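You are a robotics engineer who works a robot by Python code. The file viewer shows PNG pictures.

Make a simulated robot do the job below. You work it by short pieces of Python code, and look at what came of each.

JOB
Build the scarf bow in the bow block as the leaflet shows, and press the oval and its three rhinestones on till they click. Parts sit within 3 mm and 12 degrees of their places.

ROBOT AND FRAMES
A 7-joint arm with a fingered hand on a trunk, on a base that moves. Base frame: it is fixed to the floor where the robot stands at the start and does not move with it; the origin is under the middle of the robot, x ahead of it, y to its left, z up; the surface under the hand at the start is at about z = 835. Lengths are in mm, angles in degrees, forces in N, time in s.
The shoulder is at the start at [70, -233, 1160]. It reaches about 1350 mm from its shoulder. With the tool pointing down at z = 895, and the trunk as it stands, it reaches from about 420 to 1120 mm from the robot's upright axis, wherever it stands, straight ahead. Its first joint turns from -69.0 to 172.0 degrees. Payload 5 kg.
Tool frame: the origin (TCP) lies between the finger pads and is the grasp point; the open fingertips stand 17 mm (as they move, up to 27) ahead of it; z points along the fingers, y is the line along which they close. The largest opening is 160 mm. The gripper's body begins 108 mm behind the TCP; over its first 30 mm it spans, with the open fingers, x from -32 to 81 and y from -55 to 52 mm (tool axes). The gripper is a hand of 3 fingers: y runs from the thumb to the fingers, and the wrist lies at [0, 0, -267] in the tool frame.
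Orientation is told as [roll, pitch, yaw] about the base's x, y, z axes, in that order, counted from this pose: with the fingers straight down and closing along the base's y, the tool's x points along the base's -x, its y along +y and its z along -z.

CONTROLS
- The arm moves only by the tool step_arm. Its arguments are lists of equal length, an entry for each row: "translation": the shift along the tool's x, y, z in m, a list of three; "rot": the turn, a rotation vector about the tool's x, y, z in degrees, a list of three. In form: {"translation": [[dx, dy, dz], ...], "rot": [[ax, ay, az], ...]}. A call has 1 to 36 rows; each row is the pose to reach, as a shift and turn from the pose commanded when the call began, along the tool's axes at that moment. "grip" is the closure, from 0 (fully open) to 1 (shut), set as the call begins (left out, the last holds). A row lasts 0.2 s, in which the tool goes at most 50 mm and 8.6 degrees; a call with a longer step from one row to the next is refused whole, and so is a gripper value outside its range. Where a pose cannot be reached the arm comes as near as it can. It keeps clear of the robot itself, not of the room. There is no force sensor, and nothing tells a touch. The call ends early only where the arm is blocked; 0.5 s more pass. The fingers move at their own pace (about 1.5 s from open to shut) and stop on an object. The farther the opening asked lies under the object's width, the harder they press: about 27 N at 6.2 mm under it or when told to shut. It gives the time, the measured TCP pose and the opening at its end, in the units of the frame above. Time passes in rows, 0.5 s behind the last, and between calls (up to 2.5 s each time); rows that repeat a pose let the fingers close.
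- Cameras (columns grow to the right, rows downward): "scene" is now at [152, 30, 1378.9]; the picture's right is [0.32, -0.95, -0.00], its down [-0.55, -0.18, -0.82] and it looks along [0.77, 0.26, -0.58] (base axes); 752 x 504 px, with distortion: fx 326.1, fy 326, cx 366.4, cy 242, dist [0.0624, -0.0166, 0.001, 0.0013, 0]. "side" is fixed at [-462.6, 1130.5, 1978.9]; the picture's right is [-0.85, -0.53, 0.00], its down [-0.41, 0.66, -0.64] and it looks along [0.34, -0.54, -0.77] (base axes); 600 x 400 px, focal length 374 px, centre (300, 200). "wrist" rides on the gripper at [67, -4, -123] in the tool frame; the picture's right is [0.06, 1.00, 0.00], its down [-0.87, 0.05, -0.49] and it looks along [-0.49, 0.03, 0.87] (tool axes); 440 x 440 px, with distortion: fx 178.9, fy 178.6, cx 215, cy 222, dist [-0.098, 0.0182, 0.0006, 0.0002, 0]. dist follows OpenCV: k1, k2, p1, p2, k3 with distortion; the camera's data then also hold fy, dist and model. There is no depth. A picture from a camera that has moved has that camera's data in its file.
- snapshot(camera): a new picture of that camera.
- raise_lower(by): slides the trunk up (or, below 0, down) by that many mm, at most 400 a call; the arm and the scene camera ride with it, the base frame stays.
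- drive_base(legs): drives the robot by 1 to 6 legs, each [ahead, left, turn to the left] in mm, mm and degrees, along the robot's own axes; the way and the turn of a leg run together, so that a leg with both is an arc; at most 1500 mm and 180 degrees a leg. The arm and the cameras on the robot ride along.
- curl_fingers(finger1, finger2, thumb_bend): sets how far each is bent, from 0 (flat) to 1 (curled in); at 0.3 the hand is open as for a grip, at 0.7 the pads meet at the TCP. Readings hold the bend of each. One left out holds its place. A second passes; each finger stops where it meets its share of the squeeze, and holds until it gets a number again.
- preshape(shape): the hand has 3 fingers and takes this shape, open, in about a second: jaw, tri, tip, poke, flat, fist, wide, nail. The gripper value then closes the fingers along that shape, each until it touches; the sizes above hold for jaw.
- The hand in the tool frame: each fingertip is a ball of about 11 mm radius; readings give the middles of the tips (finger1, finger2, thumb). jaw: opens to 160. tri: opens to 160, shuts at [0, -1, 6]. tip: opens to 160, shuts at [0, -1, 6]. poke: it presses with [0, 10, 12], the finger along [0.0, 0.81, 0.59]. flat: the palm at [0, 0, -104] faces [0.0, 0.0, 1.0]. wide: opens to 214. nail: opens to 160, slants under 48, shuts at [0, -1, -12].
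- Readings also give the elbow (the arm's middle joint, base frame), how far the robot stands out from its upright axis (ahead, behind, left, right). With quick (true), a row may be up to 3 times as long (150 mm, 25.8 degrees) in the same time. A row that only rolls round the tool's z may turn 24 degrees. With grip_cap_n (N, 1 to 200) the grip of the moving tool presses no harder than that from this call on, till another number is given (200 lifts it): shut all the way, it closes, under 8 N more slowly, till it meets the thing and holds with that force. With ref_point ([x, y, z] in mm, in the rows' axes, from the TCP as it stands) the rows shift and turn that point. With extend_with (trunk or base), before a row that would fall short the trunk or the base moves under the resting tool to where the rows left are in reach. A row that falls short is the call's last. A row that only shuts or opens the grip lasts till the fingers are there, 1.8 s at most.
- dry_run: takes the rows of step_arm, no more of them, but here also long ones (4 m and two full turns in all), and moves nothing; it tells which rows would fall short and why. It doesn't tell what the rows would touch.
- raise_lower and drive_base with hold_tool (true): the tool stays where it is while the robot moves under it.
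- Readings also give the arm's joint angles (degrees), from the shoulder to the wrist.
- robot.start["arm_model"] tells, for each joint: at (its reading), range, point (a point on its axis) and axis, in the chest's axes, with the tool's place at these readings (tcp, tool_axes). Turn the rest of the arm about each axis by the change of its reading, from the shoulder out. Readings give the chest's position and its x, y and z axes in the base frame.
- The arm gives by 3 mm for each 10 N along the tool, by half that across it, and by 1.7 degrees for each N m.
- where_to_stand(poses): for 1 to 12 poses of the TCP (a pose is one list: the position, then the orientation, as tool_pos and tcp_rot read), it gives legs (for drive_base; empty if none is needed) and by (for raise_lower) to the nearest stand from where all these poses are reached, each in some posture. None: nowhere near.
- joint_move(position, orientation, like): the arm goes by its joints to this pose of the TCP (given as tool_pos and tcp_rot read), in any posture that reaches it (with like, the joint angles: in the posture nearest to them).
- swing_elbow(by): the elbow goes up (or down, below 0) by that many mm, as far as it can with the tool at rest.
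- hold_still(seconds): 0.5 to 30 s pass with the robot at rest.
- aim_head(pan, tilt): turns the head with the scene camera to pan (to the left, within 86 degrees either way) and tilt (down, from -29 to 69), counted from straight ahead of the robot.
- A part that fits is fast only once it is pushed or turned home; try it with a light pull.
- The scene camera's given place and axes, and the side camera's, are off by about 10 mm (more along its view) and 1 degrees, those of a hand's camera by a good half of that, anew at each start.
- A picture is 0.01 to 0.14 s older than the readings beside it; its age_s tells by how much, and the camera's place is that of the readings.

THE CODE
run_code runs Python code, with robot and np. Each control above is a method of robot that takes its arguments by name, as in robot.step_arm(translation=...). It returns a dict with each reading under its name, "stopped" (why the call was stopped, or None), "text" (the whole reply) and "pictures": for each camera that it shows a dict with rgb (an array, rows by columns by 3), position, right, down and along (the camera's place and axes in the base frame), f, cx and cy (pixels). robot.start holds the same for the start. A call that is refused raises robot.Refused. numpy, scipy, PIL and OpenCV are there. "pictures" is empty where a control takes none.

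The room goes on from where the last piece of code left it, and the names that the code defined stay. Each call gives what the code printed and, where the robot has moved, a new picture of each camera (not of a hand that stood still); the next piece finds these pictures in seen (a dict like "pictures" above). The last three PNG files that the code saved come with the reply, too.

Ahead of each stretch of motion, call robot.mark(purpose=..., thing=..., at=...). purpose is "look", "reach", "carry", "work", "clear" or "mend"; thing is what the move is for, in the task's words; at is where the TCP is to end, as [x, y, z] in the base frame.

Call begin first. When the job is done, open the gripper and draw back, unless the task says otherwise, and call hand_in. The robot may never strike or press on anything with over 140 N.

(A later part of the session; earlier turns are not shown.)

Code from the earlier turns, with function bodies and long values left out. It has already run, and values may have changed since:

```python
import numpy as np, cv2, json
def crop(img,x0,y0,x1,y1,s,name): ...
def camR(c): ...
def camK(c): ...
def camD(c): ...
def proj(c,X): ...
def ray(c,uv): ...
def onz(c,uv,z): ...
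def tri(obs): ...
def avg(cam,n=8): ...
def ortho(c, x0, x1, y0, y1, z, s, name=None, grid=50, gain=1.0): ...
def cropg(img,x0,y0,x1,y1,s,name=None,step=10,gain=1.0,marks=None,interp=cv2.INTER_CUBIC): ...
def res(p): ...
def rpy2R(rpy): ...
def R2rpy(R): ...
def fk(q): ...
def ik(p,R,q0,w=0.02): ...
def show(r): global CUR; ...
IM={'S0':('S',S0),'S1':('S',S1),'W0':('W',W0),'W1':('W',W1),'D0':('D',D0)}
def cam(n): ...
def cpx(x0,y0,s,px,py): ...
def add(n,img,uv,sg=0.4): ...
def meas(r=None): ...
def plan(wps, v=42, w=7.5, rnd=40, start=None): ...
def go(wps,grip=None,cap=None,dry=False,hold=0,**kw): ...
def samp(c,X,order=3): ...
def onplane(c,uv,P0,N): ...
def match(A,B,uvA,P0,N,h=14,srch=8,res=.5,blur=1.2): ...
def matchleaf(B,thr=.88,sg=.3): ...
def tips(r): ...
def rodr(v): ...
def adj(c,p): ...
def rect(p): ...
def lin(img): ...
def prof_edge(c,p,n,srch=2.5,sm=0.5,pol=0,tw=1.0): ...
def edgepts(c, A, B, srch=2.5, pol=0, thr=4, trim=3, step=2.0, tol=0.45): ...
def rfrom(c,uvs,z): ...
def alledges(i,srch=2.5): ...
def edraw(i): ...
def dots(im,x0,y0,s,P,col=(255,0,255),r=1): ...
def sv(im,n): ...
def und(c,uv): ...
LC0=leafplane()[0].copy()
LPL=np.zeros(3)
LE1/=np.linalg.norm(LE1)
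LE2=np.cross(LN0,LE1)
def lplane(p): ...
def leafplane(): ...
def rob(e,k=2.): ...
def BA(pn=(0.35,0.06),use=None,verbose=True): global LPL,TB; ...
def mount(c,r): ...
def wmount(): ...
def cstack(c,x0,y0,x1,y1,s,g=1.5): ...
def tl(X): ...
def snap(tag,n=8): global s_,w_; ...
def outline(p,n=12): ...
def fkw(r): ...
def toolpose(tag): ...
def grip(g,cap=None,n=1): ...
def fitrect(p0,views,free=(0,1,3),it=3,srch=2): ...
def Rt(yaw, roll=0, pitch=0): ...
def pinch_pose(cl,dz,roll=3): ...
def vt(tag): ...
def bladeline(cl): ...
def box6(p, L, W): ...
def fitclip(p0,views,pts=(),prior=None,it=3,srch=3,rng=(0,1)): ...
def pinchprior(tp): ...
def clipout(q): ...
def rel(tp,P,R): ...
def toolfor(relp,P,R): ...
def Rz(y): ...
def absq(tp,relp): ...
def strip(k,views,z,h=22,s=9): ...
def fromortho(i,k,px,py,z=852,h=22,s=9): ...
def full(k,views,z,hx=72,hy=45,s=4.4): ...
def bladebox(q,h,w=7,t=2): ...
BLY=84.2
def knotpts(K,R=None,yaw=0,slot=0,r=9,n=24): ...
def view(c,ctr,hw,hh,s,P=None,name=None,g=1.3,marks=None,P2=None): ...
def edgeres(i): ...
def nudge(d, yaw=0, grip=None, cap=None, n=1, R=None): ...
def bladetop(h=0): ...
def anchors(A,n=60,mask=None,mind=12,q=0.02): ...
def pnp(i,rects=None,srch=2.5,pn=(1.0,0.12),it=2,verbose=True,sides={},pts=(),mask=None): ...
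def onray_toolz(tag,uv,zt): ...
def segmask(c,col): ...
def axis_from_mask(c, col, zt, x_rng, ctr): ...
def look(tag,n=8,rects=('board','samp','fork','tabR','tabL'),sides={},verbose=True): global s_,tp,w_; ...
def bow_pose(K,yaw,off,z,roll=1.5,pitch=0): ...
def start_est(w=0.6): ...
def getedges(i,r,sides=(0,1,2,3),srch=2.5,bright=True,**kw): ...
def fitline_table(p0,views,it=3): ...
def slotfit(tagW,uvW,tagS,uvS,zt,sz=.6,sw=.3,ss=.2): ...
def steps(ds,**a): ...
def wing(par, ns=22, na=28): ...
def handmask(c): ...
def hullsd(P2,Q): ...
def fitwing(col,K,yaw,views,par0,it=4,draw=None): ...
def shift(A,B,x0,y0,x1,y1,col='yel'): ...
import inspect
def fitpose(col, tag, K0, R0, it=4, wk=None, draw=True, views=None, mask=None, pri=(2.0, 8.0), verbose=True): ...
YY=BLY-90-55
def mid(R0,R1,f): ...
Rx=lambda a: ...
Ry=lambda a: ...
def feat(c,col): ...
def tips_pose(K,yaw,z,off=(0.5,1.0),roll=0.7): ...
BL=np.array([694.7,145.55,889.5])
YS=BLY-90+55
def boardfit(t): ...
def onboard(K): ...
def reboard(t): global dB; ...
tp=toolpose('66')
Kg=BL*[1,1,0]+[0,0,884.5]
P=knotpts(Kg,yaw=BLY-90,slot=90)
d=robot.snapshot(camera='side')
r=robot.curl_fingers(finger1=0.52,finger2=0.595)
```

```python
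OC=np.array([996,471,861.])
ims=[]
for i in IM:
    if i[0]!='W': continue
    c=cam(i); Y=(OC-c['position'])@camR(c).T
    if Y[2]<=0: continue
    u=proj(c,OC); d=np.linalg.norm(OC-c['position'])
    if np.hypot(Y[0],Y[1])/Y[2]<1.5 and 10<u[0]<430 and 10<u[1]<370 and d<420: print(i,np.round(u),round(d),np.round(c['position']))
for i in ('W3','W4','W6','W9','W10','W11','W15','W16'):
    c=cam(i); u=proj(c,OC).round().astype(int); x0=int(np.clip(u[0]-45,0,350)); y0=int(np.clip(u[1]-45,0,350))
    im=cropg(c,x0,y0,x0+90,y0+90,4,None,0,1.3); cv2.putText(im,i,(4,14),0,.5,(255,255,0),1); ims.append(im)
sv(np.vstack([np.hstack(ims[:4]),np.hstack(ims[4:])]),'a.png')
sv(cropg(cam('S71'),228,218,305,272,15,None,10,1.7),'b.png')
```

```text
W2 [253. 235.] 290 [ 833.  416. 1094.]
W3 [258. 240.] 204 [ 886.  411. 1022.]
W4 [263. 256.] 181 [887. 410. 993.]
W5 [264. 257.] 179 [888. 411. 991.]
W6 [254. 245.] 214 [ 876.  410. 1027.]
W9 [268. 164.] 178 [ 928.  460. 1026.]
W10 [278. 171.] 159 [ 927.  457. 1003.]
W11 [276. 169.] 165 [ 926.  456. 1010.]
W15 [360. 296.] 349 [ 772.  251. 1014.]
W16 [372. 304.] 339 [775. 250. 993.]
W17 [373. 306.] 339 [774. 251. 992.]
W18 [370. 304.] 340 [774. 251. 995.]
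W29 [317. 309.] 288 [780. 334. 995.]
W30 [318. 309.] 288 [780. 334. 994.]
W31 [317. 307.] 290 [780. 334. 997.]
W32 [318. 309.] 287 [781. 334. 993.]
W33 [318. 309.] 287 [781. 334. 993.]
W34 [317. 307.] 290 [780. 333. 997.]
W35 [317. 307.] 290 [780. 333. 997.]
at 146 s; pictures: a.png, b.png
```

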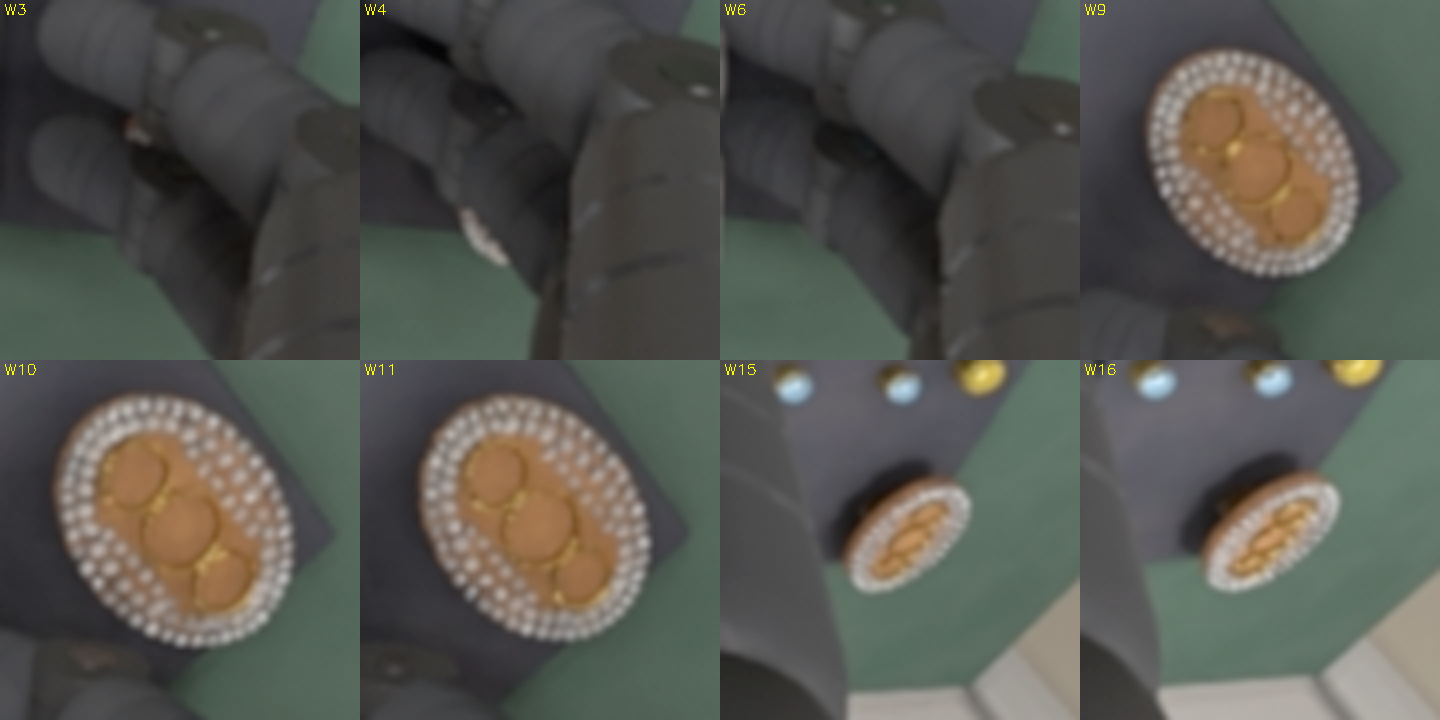

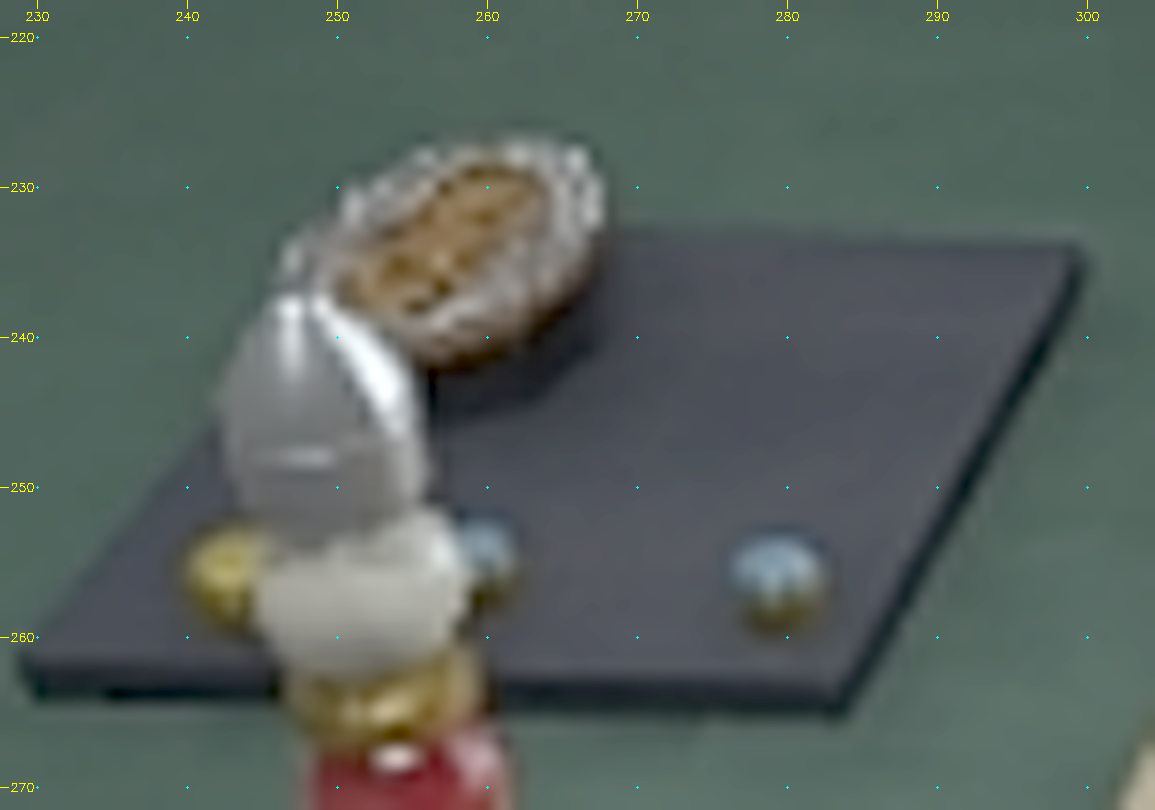

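```python
ims=[]
for i in ('W16','W17','W55','W65','W47','W14'):
    c=cam(i); u=proj(c,OC).round().astype(int); print(i,u,np.round(c['position'])); x0=int(np.clip(u[0]-24,0,392)); y0=int(np.clip(u[1]-24,0,392))
    im=cropg(c,x0,y0,x0+48,y0+48,10,None,10,1.7,interp=cv2.INTER_LANCZOS4); cv2.putText(im,i,(4,44),0,.5,(255,255,0),1); ims.append(im)
sv(np.vstack([np.hstack(ims[:3]),np.hstack(ims[3:])]),'a.png')
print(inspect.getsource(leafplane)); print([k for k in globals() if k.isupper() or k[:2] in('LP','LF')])
```

```text
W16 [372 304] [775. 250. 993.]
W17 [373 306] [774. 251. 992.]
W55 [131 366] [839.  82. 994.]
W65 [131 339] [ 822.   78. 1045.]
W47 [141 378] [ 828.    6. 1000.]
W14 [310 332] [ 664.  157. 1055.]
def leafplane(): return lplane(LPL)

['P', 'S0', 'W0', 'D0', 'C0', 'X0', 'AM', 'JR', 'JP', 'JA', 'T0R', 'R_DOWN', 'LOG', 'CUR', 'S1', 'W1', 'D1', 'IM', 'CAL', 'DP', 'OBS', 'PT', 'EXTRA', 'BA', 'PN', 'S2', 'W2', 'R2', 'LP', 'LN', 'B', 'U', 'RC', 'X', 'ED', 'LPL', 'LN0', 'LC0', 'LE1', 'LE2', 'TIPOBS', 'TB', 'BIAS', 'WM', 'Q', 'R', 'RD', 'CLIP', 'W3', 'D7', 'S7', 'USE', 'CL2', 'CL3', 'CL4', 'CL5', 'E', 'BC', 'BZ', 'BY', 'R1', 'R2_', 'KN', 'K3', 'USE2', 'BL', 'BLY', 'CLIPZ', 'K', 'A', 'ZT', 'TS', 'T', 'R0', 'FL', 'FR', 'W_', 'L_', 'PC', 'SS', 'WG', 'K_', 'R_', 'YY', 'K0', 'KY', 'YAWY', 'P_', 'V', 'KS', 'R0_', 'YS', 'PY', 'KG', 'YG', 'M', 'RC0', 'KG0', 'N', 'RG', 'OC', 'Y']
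at 146 s; pictures: a.png
```

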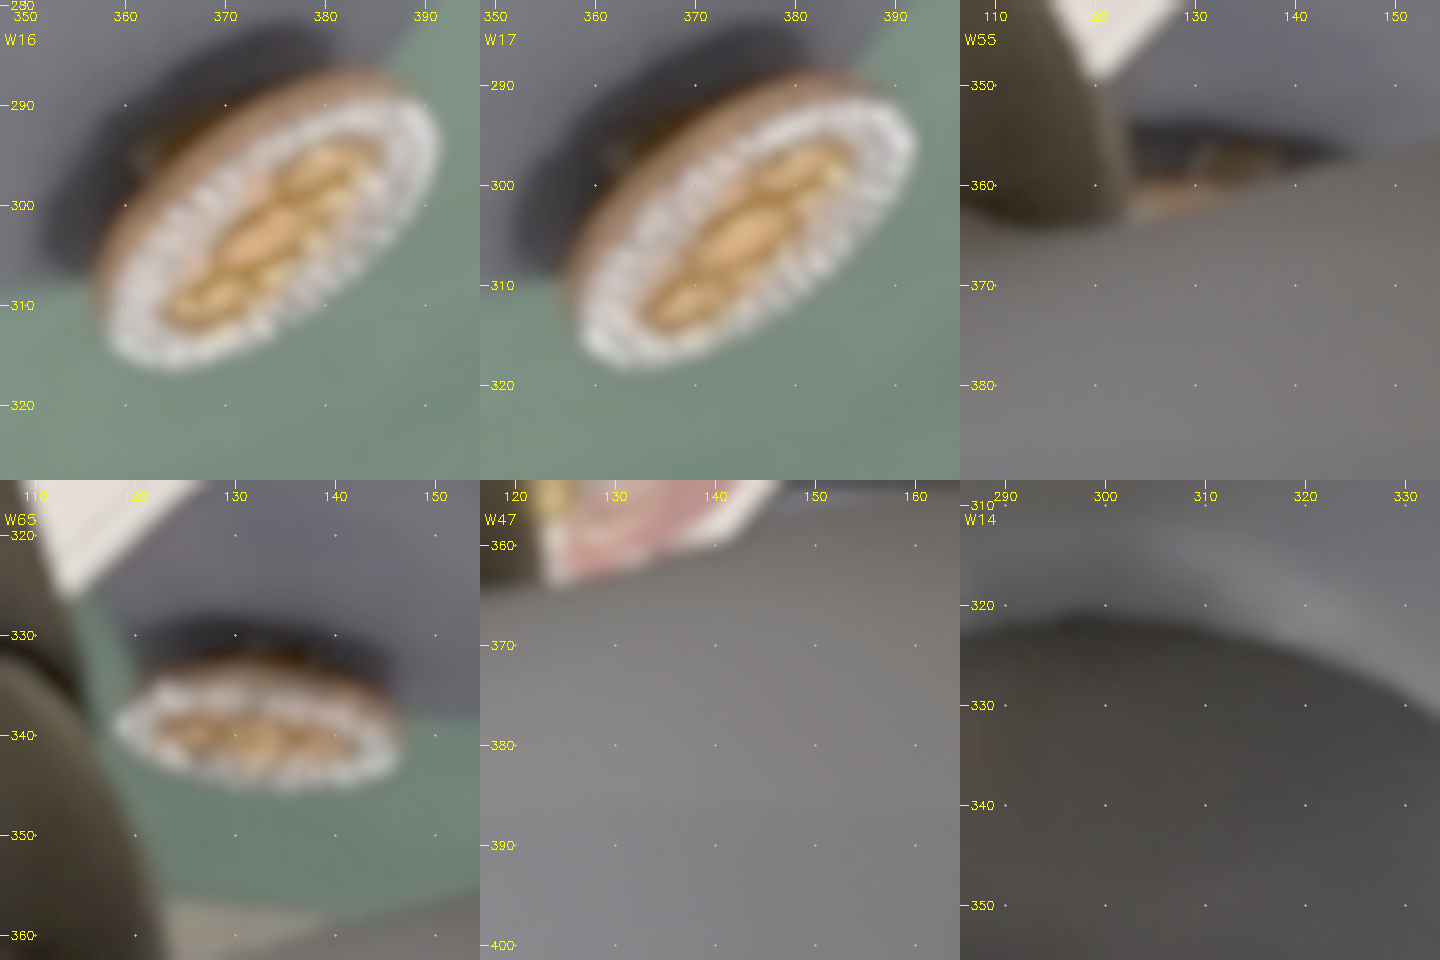

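```python
def ovalpts(p,z,d=0,n=60):
    a=np.linspace(0,2*np.pi,n,endpoint=False); return np.array([p[0],p[1],z])+np.c_[(p[3]+d)*np.cos(a),(p[4]+d)*np.sin(a),0*a]@Rz(p[2]).T
# seats, picked by hand in the enlarged crops
seat={'W10':[cpx(233,126,4,*q) for q in((133,117),(180,167),(222,219))],'W11':[cpx(231,124,4,*q) for q in((135,116),(177,164),(221,214))],'W9':[cpx(223,119,4,*q) for q in((134,119),(177,167),(217,211))],
      'W16':[(380.3,296.8),(374.0,303.2),(367.8,309.3)],'W17':[(381.3,298.5),(375.2,304.9),(368.8,311.1)]}
for k in range(3):
    X,e=tri([(cam(i),v[k]) for i,v in seat.items()]); print(np.round(X,1),np.round(np.array(e).ravel(),1))
ims=[ortho(cam(i),955,1040,435,510,860.5,6,None,10,1.2) for i in('W10','W9','W16')]
sv(np.hstack(ims),'a.png')
print(LPL, LC0, LE1, LE2)
```

```text
[977.6 472.5 863.1] [-0.2 -0.7 -0.2  0.2  0.4  0.9  0.4 -0.3 -0.2  0.2]
[992.9 472.3 861.7] [-0.5 -0.2  0.4  0.8  0.2  0.5  0.6 -0.5 -0.1 -0. ]
[1009.5  471.9  860.1] [-0.1 -0.4 -0.1  0.7  0.3  1.1  0.6 -0.5  0.  -0.2]
[ 6.95122852 -0.55935399 -2.58966513] [1006.13830878  131.92262398  967.75100642] [ 0.10731865  0.99422468 -0.        ] [-0.47481672  0.05125269 -0.87859106]
at 146 s; pictures: a.png
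```

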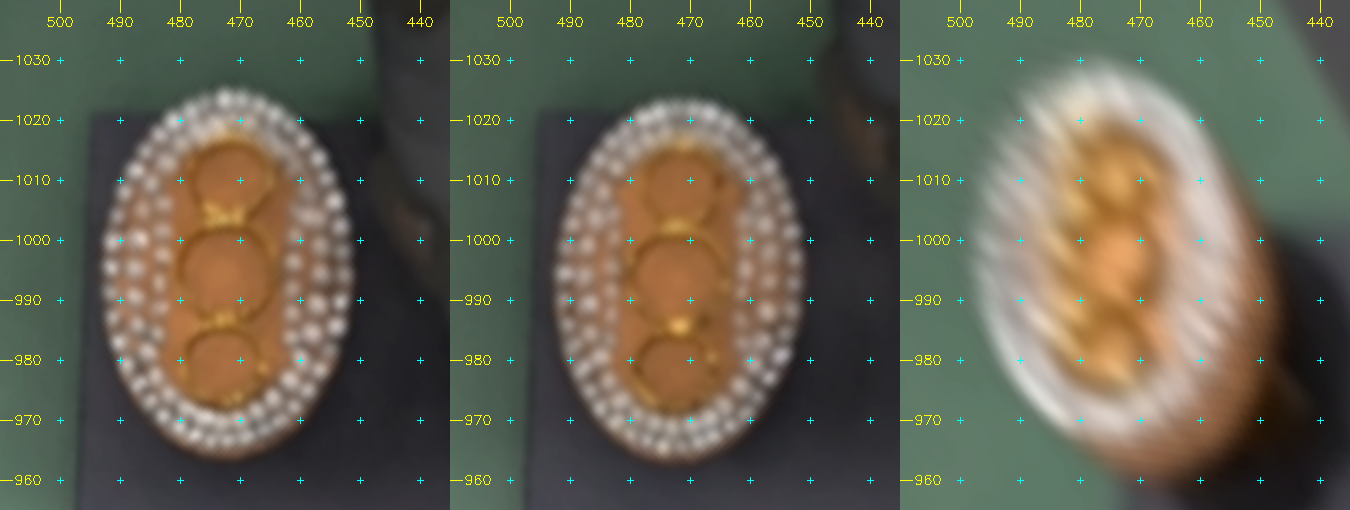

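```python
robot.mark(purpose='clear',thing='green leaf',at=[700,160,925])
p0,R0=tp
go([(p0+[0,0,18],R0),(p0+[12,12,30],Rt(84.5,1.5,0))],start=tp,v=16,rnd=6)
look('72',rects=('board','samp','fork','tabR','tabL'))
P=knotpts(Kg,yaw=BLY-90,slot=90)
view(cam('W72'),Kg,62,56,8,P=P,P2=bladetop(),name='a.png',g=1.4)
view(cam('W72'),Kg,16,16,25,P=P,P2=bladetop(),name='b.png',g=1.4)
view(cam('S72'),Kg,60,50,9,P=P,P2=bladetop(),name='c.png',g=1.6)
```

```text
5 rows
{'stopped': None, 'time_s': 147.9, 'tool_pos': [698.3, 159.9, 926.7], 'tcp_rot': [1.6, -0.2, 84.5], 'opening': 102.5, 'shape': 'fingers', 'bend': [0.52, 0.6, 0.43], 'fingertips': [[14.7, 45.6, 7.5], [-15.4, 31.3, 5.6], [0.2, -71.0, 5.3]], 'joint angles': [147.1, 28.4, -108.5, 132.3, -61.1, 44.5, 22.7], 'robot x, y, heading': [232.1, 204.1, 0.1], 'chest position': [237.1, 202.9, 958.7]}
mount [  65.91   -4.6  -121.81] rot [-0.17  0.07  0.17] scene [ 391.5  208.4 1192.1] [ 0.8804  0.0483 -0.4717]
W72 dp [ 0.78 -0.42 -1.15  0.    0.02 -0.02] cost 26.4 edges [('board', 0, 55), ('board', 2, 26), ('board', 3, 25), ('samp', 0, 7), ('samp', 1, 10), ('samp', 2, 7), ('samp', 3, 7), ('fork', 1, 7), ('tabR', 0, 9), ('tabR', 1, 18), ('tabR', 2, 8), ('tabL', 0, 8)] pts 0
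tool [697.97 159.18 926.81] [ 1.450e+00 -4.000e-02  8.464e+01] minus reading [-0.3 -0.7  0.1]
a.png origin 144 133 scale 8
b.png origin 190 173 scale 25
c.png origin 369 283 scale 9
at 148 s; pictures: scene, wrist, side, a.png, b.png, c.png
```

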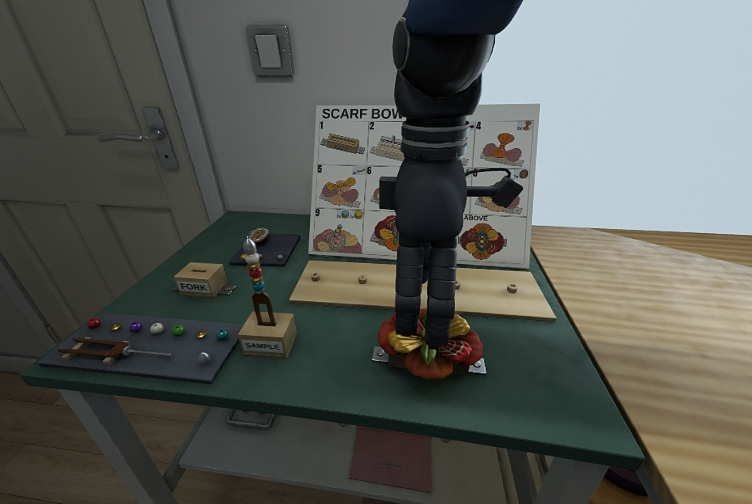

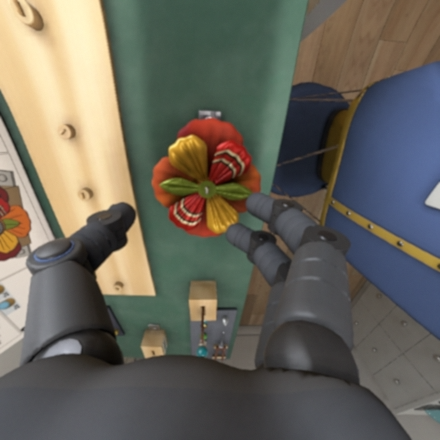

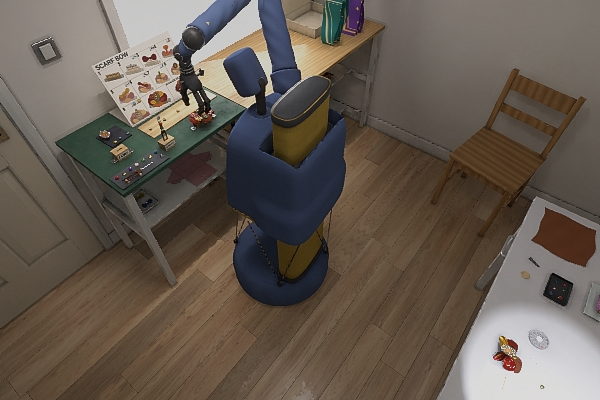

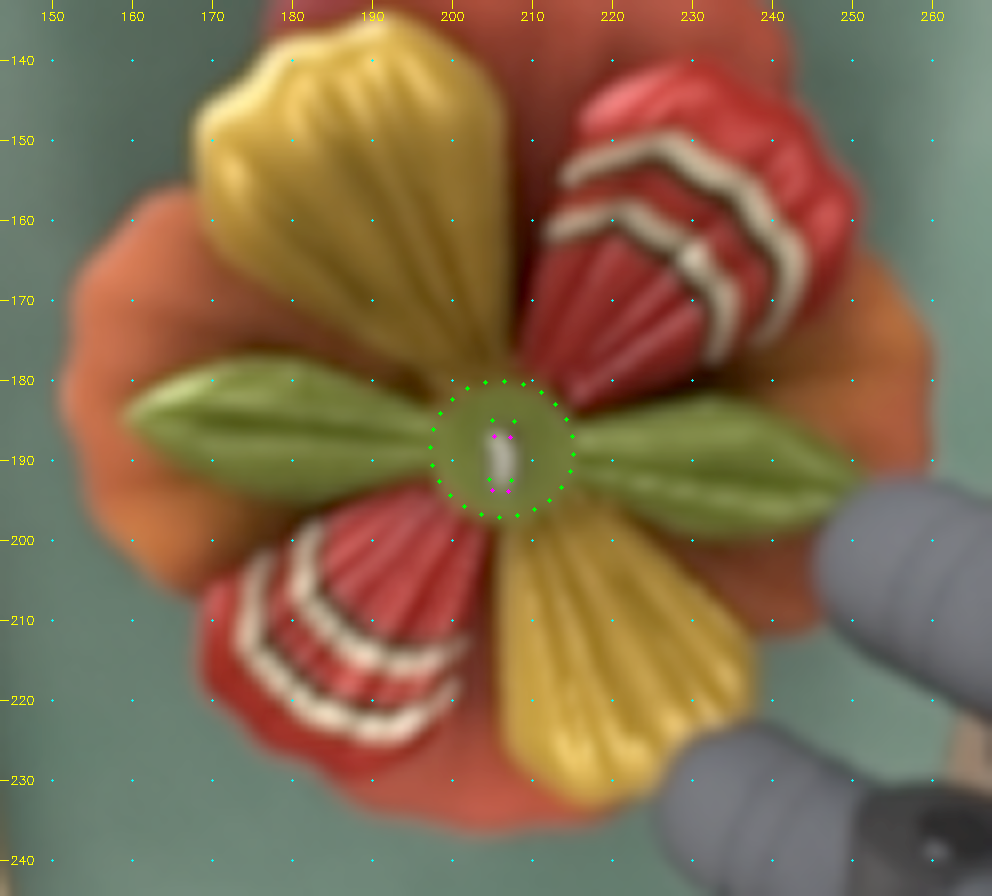

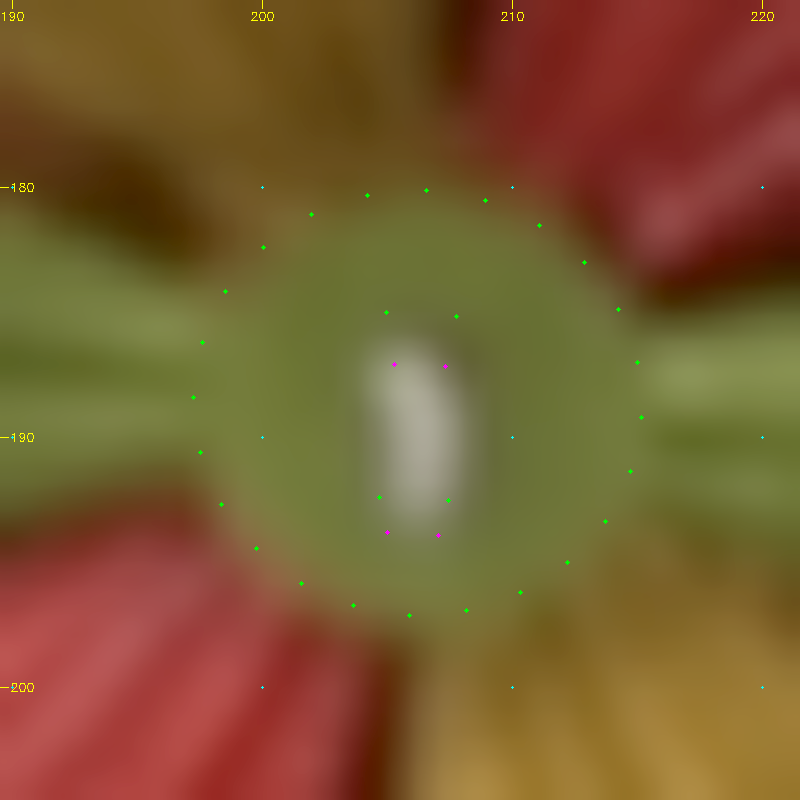

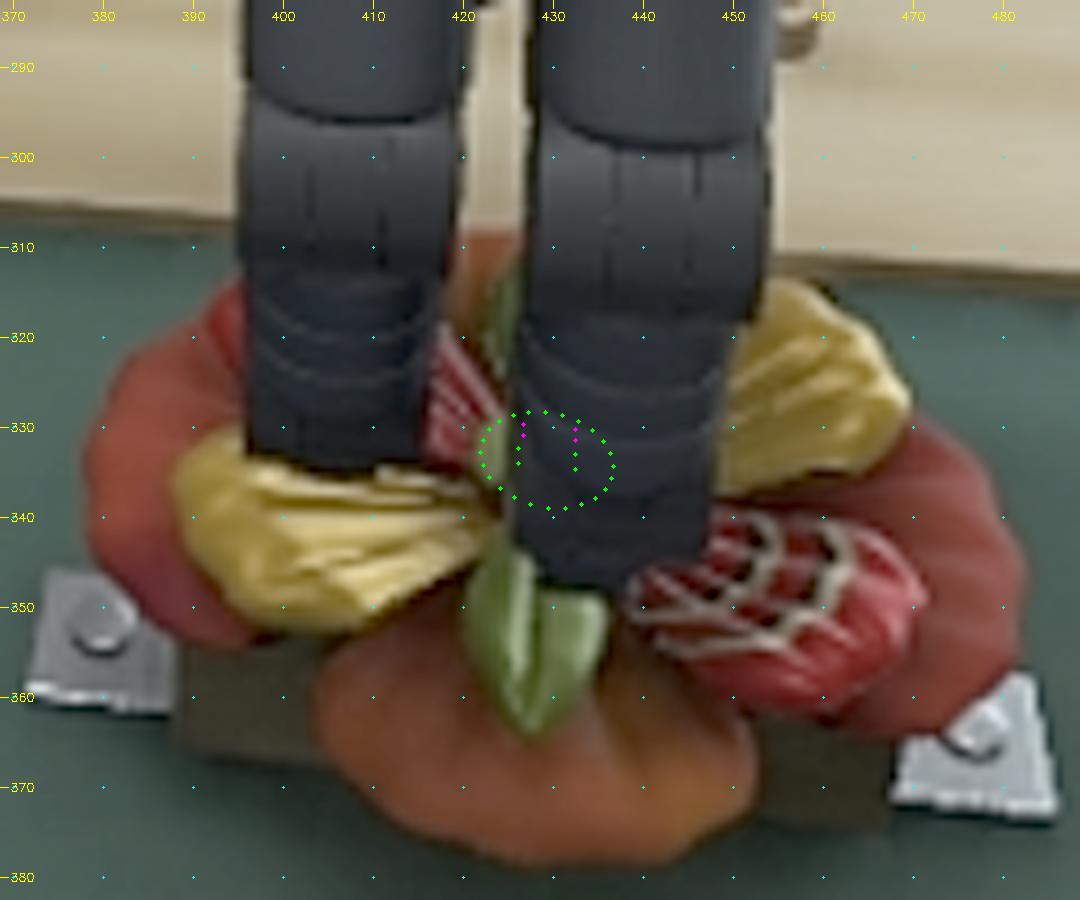

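```python
OC=np.array([993.5,472.,861.5]); YO=-2.0
p1,R1=tips_pose(OC,YO+90,884.,off=(0.3,1.7),roll=0.8); p0,R0=start_est()
robot.mark(purpose='reach',thing='oval',at=[995,472,868])
wp=[(np.array([800,250,935.]),mid(R0,R1,.3)),(np.array([950,440,925.]),mid(R0,R1,.9)),(p1+[0,0,16],R1),(p1,R1)]
tr,ro=plan(wp,start=(p0,R0),v=42,w=7.5,rnd=25); r=robot.dry_run(translation=tr,rot=ro); print(len(tr),r['text'][:100])
if 'every row' in r['text']:
    go(wp,start=(p0,R0),v=42,w=7.5,rnd=25,grip=0.54,cap=5)
    look('73',rects=('board','samp','fork','pad'))
    V=vt('73'); print(np.round((V-OC)@Rz(YO),1))
    op=np.array([*OC[:2],YO,30,21])
    view(cam('W73'),OC,60,45,9,P=ovalpts(op,861.5),P2=ovalpts(op,856),name='a.png',g=1.3)
    view(cam('S73'),Kg,60,50,9,P=knotpts(Kg,yaw=BLY-90,slot=90),P2=bladetop(),name='c.png',g=1.6)
```

```text
14 every row is in reach
fingertips at the last pose, as now bent (base frame): [[951.0, 461.0, 875.0],
14 rows
{'stopped': None, 'time_s': 151.7, 'tool_pos': [997.5, 472.6, 882.6], 'tcp_rot': [1.1, 0.1, 87.8], 'opening': 72.6, 'shape': 'tip', 'bend': [0.52, 0.52, 0.52], 'fingertips': [[15.5, 47.2, 5.9], [-16.1, 47.2, 6.3], [-0.2, -47.8, 5.1]], 'joint angles': [132.5, -11.9, -122.7, 73.3, -60.9, 52.3, -1.3], 'robot x, y, heading': [232.1, 204.1, 0.1], 'chest position': [238.0, 206.9, 959.0]}
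mount [  67.18   -4.99 -124.3 ] rot [ 0.05  0.07 -0.19] scene [ 393.3  211.8 1191.5] [ 0.8797  0.0471 -0.4732]
W73 dp [ 0.72 -1.14  1.6  -0.23  0.11  0.1 ] cost 44.3 edges [('board', 2, 5), ('board', 3, 60), ('fork', 0, 22), ('fork', 1, 14), ('pad', 1, 30), ('pad', 2, 50), ('pad', 3, 25)] pts 0
tool [997.34 472.28 882.99] [ 1.29 -0.17 87.56] minus reading [-0.2 -0.3  0.4]
[[-44.1 -14.7  16.8]
 [-44.3  17.3  16.6]
 [ 53.1  -0.9  14.8]]
a.png origin 148 165 scale 9
c.png origin 371 284 scale 9
at 152 s; pictures: scene, wrist, side, a.png, c.png
```

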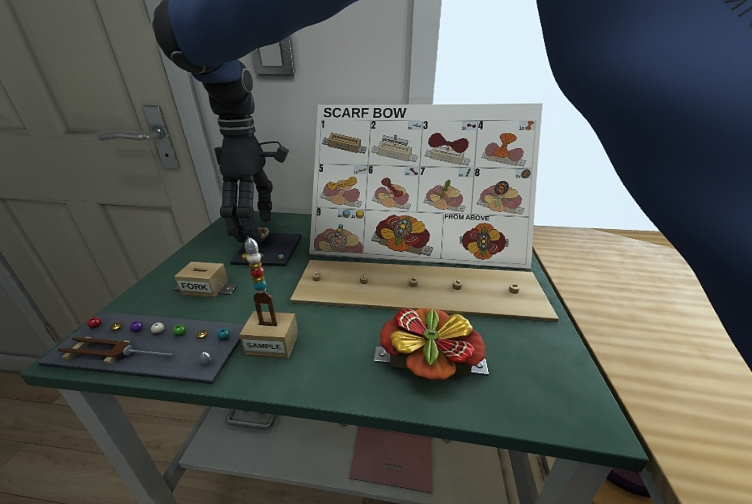

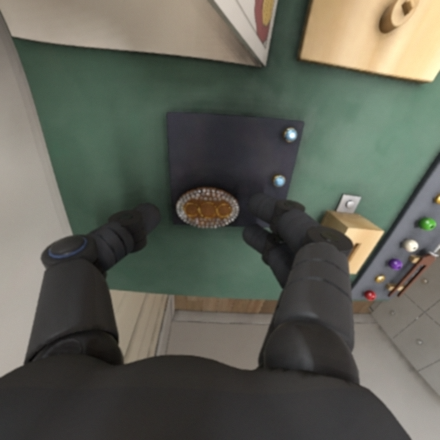

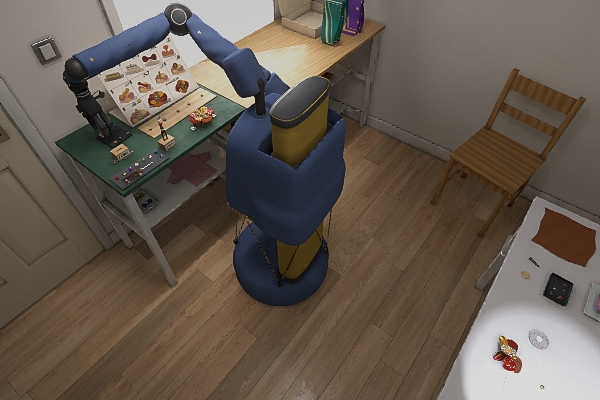

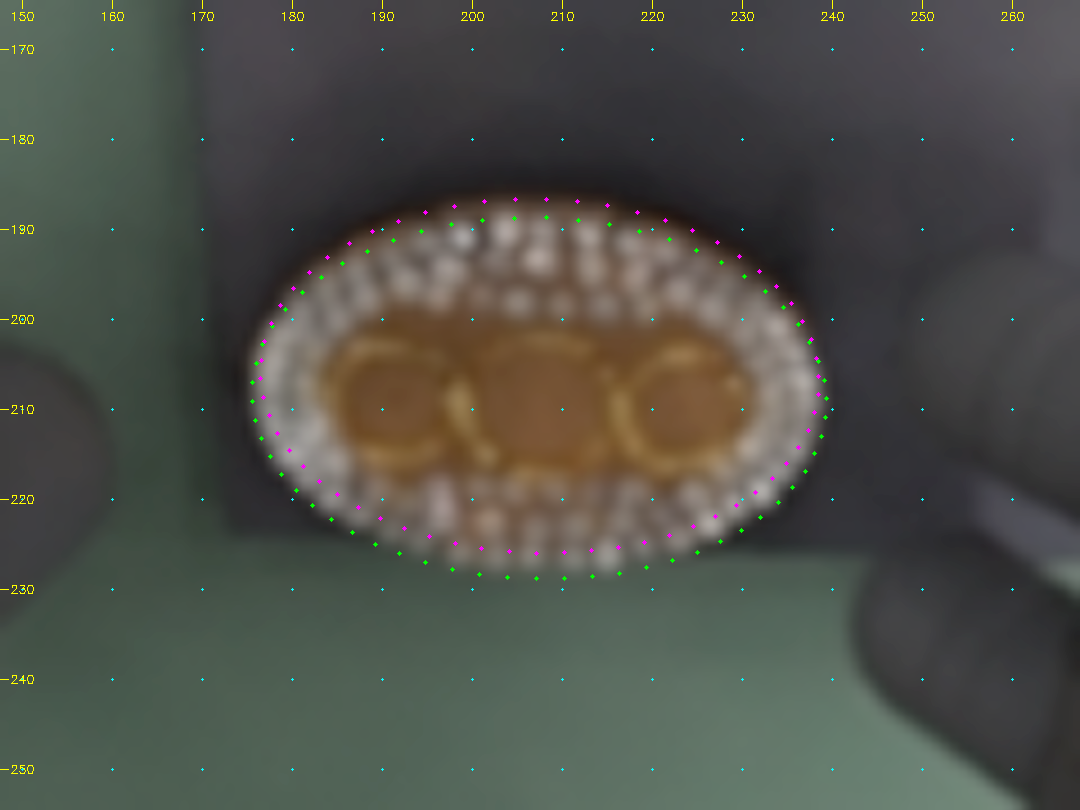

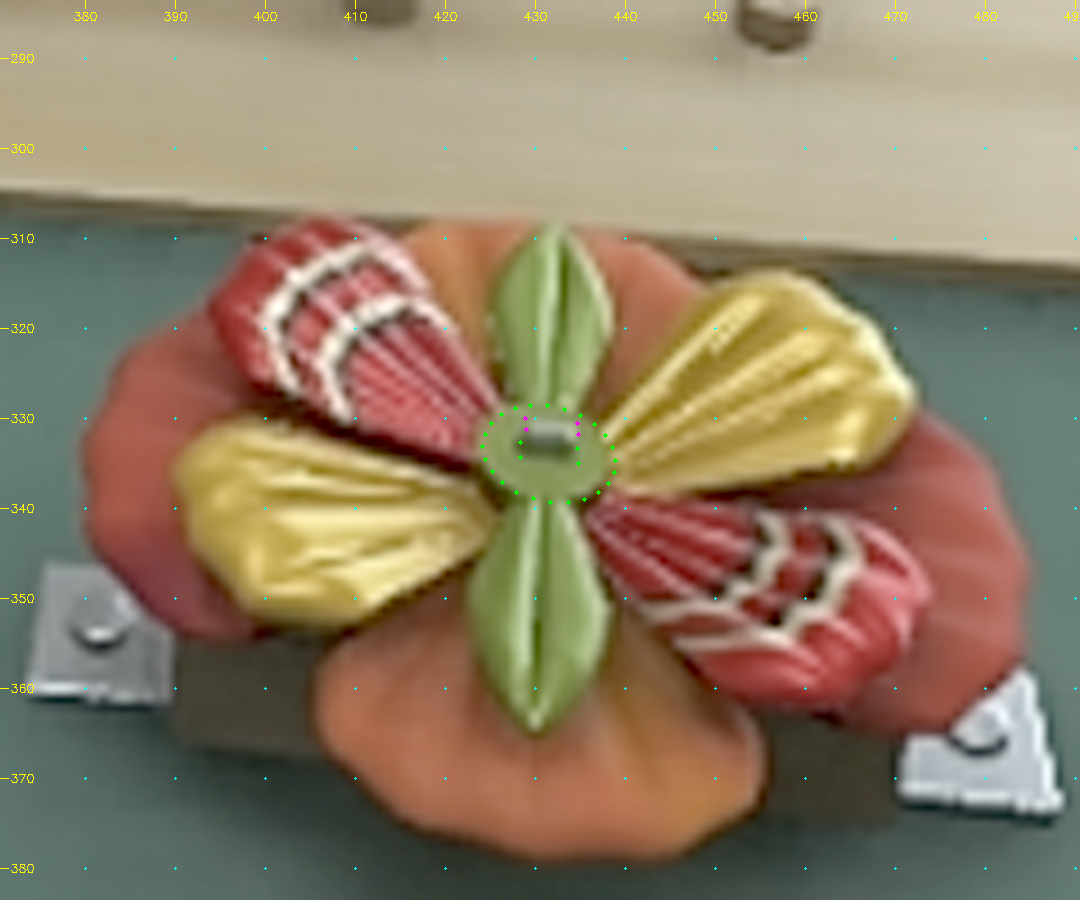

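```python
def stackview(i,name=None,s=6,g=1.5,z=883):
    im=ortho(cam(i),620,770,70,220,z,s,None,0,g)
    ctr=np.array([BL[0],BL[1]]); px=lambda P:(int(round((220-P[1])*s)),int(round((770-P[0])*s)))
    for nm,yaw,L in(('red',BLY,64),('org',BLY-90,58),('yel',YY,53),('str',YS,53)):
        for d,col in((0,(0,255,0)),(-12,(0,0,255)),(12,(0,0,255))):
            for sg in(0,180):
                u=Rz(yaw+d+sg)[:2,0]; cv2.line(im,px(ctr+u*(L-14 if d else 12)),px(ctr+u*(L+4)),col,1)
    if name: sv(im,name)
    return im
stackview('S73','a.png',g=1.5); stackview('W72','b.png',g=1.1)
for col,yaw,z in(('yel2',YY-4,878.6),('grn',BLY-93,884.6)):
    fitpose(col,'72',BL*[1,1,0]+[0,0,z],Rz(yaw),views=['W72','S73','W71'],draw=False,pri=(1,6))
```

```text
yel2 72 K [694.45 144.51 880.78] roll,pitch,yaw [ -2.9   1.7 -66.1] cost 121.9 [('W72', 81), ('W72', 49), ('S73', 49), ('S73', 36), ('W71', 90), ('W71', 52)]
grn 72 K [695.17 144.18 885.12] roll,pitch,yaw [ 12.6  -4.7 -10.1] cost 94.9 [('W72', 42), ('W72', 31), ('S73', 13), ('S73', 27), ('W71', 53), ('W71', 35)]
at 152 s; pictures: a.png, b.png
```

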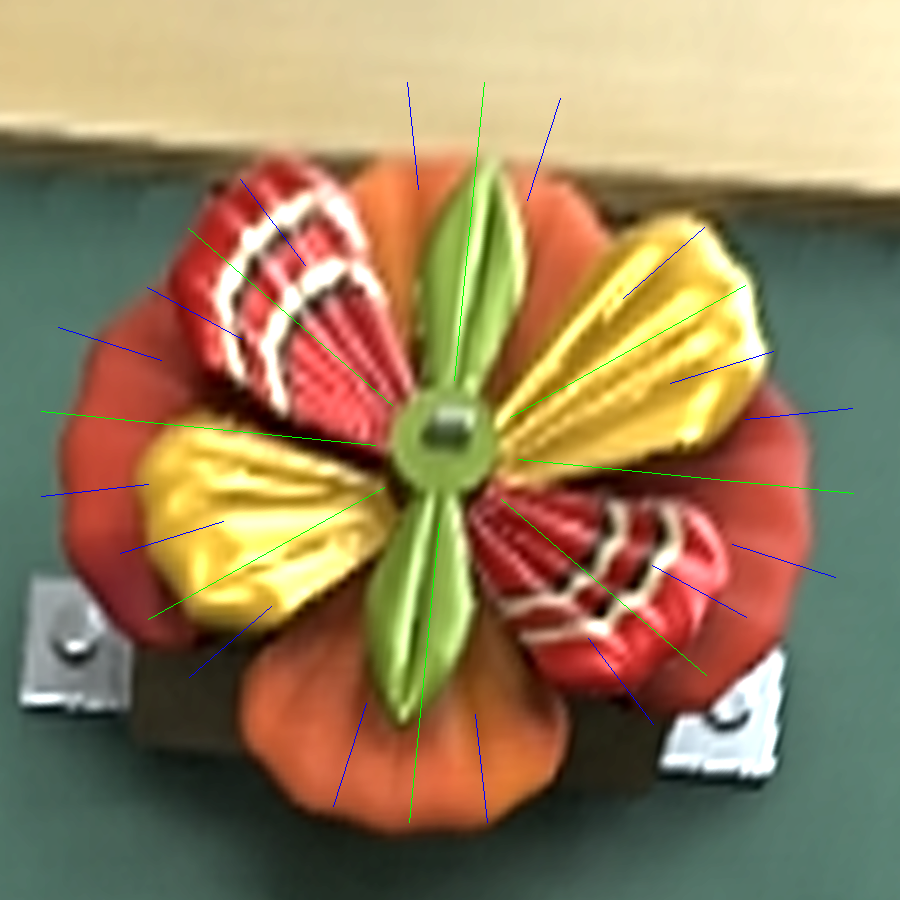

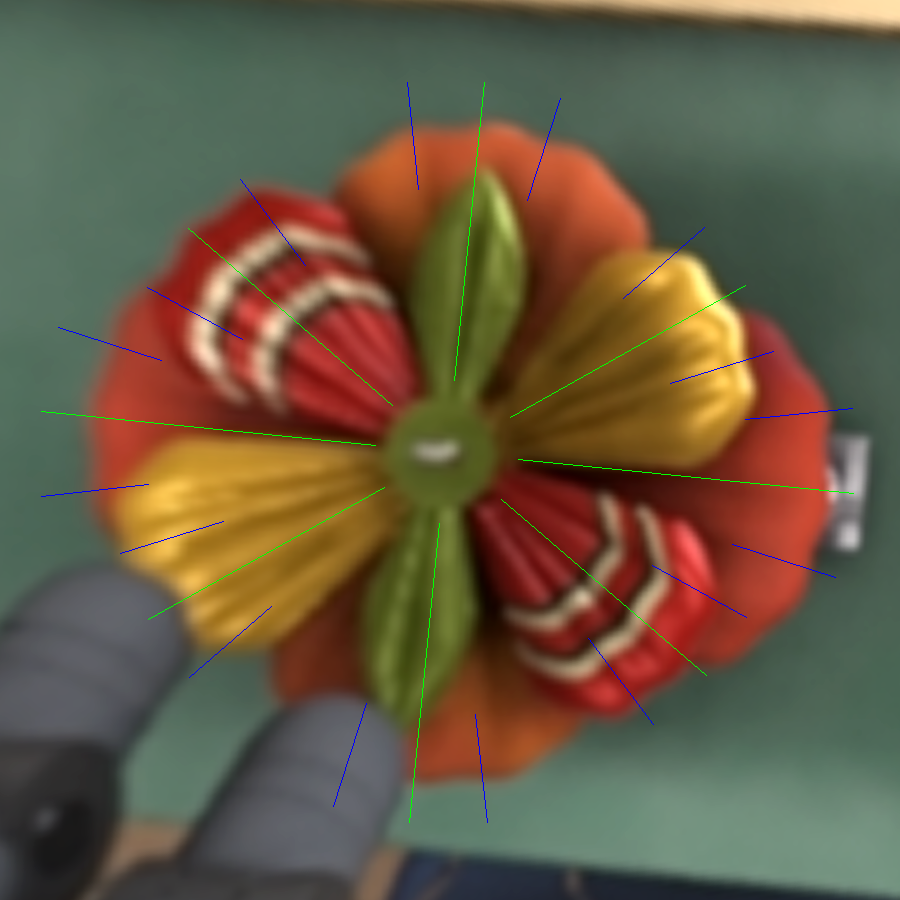

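```python
p1,R1=tips_pose(OC,YO+90,867.6,off=(0.3,1.7),roll=0.4); p0,R0=tp
ps=p0+[-1.3,0,0.5]
go([(p1+[0,0,6],R1),(p1,R1)],start=(ps,R0),v=9,rnd=3)
look('74',rects=('board','samp','fork','pad'))
V=vt('74'); print(np.round((V-OC)@Rz(YO),1))
view(cam('W74'),OC,60,45,9,P=ovalpts(op,861.5),P2=np.r_[ovalpts(op,856),V],name='a.png',g=1.5)
view(cam('S74'),OC,36,30,14,P=ovalpts(op,861.5),P2=V,name='b.png',g=1.9)
```

```text
5 rows
{'stopped': None, 'time_s': 153.0, 'tool_pos': [998.4, 474.4, 864.5], 'tcp_rot': [0.3, -0.1, 88.3], 'opening': 72.6, 'shape': 'tip', 'bend': [0.52, 0.52, 0.52], 'fingertips': [[15.5, 47.2, 5.9], [-16.1, 47.2, 6.3], [-0.2, -47.8, 5.1]], 'joint angles': [131.6, -11.5, -122.1, 74.9, -60.2, 49.5, -0.4], 'robot x, y, heading': [232.1, 204.1, 0.1], 'chest position': [238.0, 206.8, 959.0]}
mount [  66.72   -2.43 -125.23] rot [-0.14  0.22 -0.11] scene [ 393.3  211.8 1191.5] [ 0.8797  0.047  -0.4732]
W74 dp [ 0.11  0.02  0.81 -0.01  0.33 -0.21] cost 68.7 edges [('board', 2, 4), ('board', 3, 49), ('fork', 0, 24), ('fork', 1, 15), ('fork', 2, 10), ('fork', 3, 8), ('pad', 1, 28), ('pad', 2, 46), ('pad', 3, 15)] pts 0
tool [996.16 474.35 866.6 ] [3.400e-01 3.000e-02 8.844e+01] minus reading [-2.2 -0.1  2.1]
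[[-45.1 -13.4  -0.4]
 [-45.7  18.5  -0.6]
 [ 51.9   1.9  -0.7]]
a.png origin 146 171 scale 9
b.png origin 222 204 scale 14
at 153 s; pictures: scene, wrist, side, a.png, b.png
```

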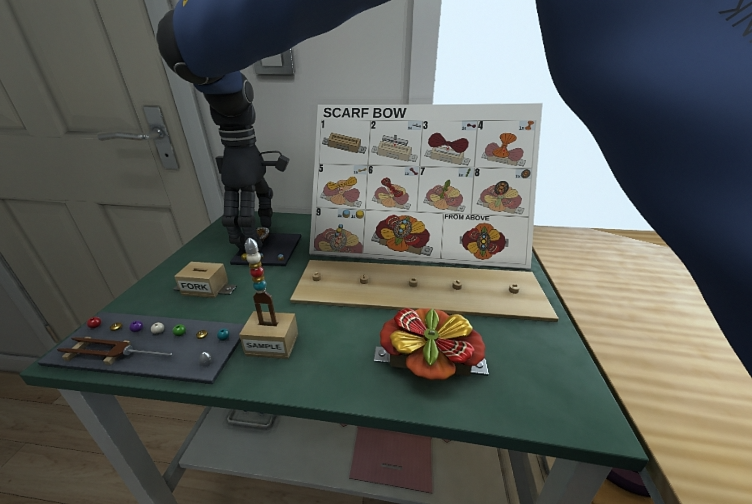

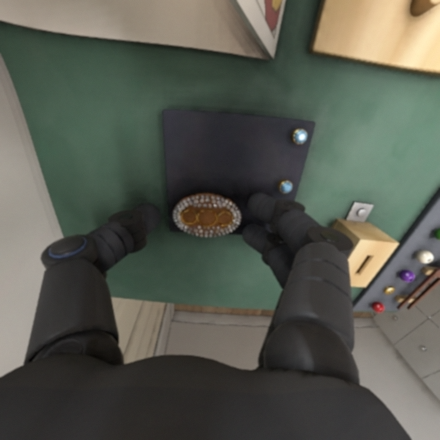

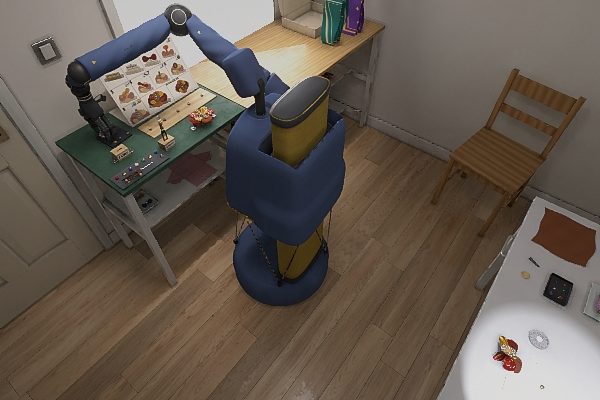

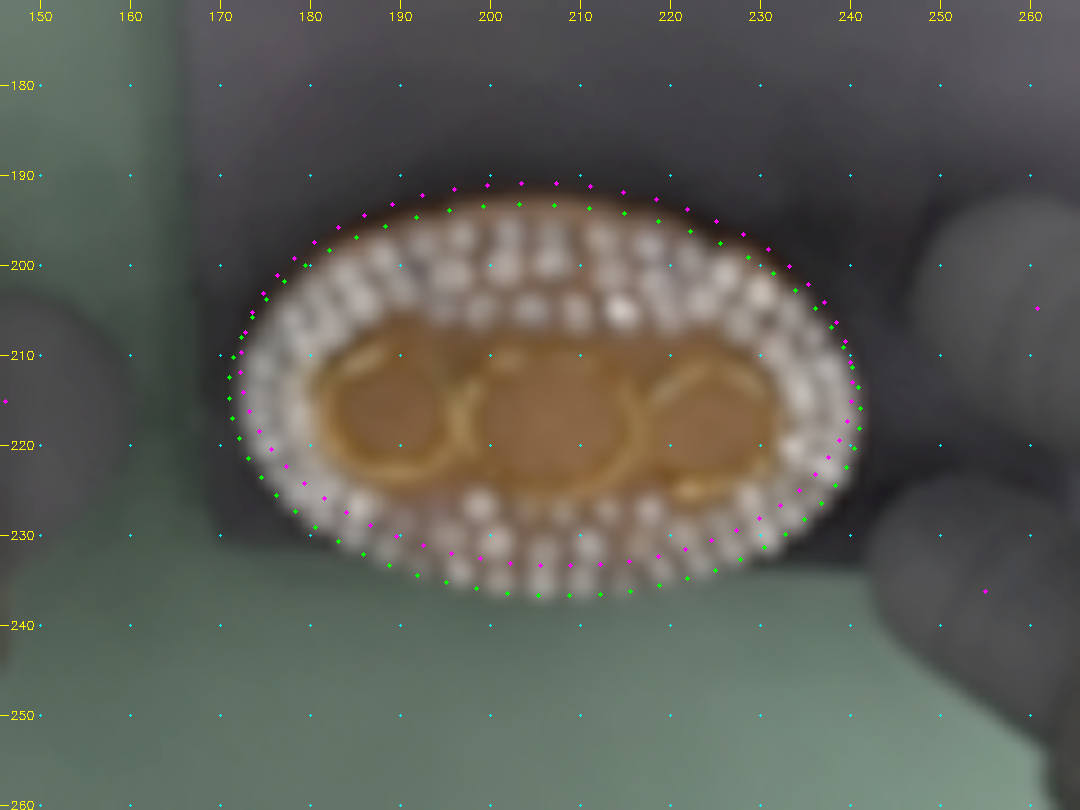

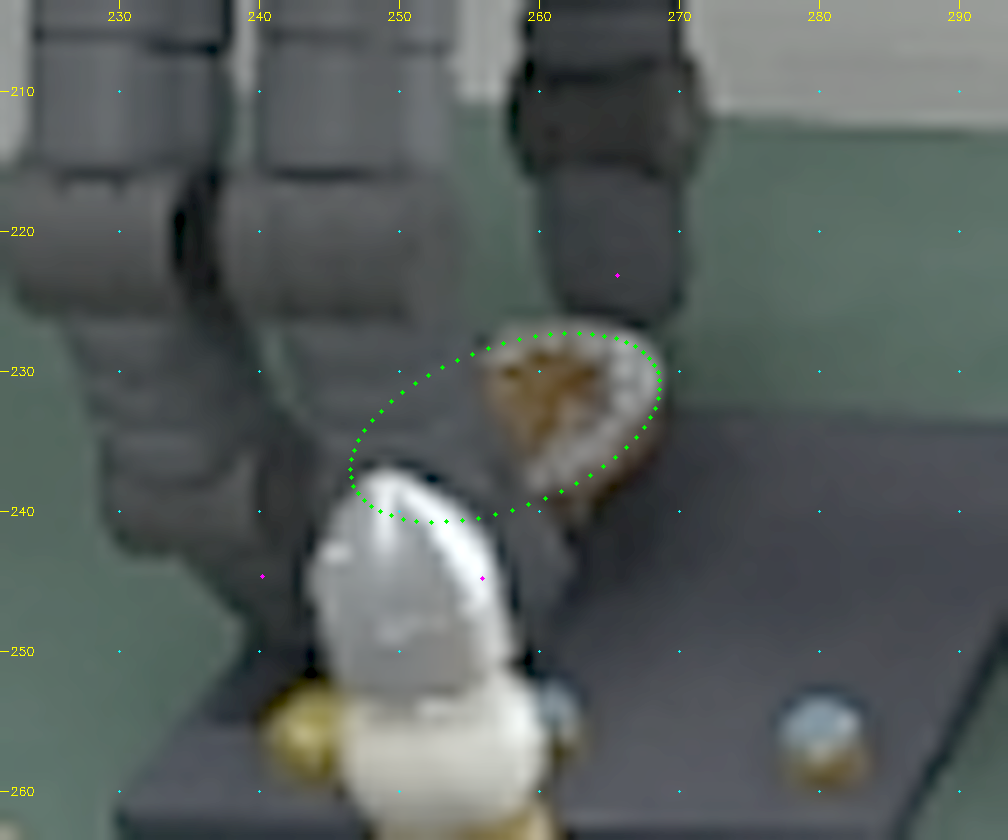

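```python
grip(1.0,5)
look('75',rects=('board','samp','fork','pad'),verbose=False)
V=vt('75'); print(np.round((V-OC)@Rz(YO),1))
sv(np.vstack([cropg(cam('W'+t),140,180,280,255,7,None,10,1.6) for t in('74','75')]),'a.png')
```

```text
{'stopped': None, 'time_s': 154.5, 'tool_pos': [998.5, 474.5, 864.5], 'tcp_rot': [0.3, -0.1, 88.3], 'opening': 49.2, 'shape': 'tip', 'bend': [0.57, 0.58, 0.58], 'fingertips': [[14.9, 37.0, 6.1], [-15.3, 34.5, 6.9], [0.0, -36.1, 4.6]], 'joint angles': [131.6, -11.5, -122.1, 74.9, -60.2, 49.5, -0.4], 'robot x, y, heading': [232.1, 204.1, 0.1], 'chest position': [238.0, 206.9, 959.0]}
mount [  66.72   -2.43 -125.23] rot [-0.14  0.23 -0.1 ] scene [ 393.3  211.8 1191.5] [ 0.8797  0.047  -0.4732]
tool [995.89 474.15 866.59] [ 0.29  0.13 88.27] minus reading [-2.6 -0.3  2.1]
[[-35.2 -12.8  -0.6]
 [-33.2  17.7  -1.4]
 [ 40.    1.3  -0.2]]
at 155 s; pictures: scene, wrist, side, a.png
```

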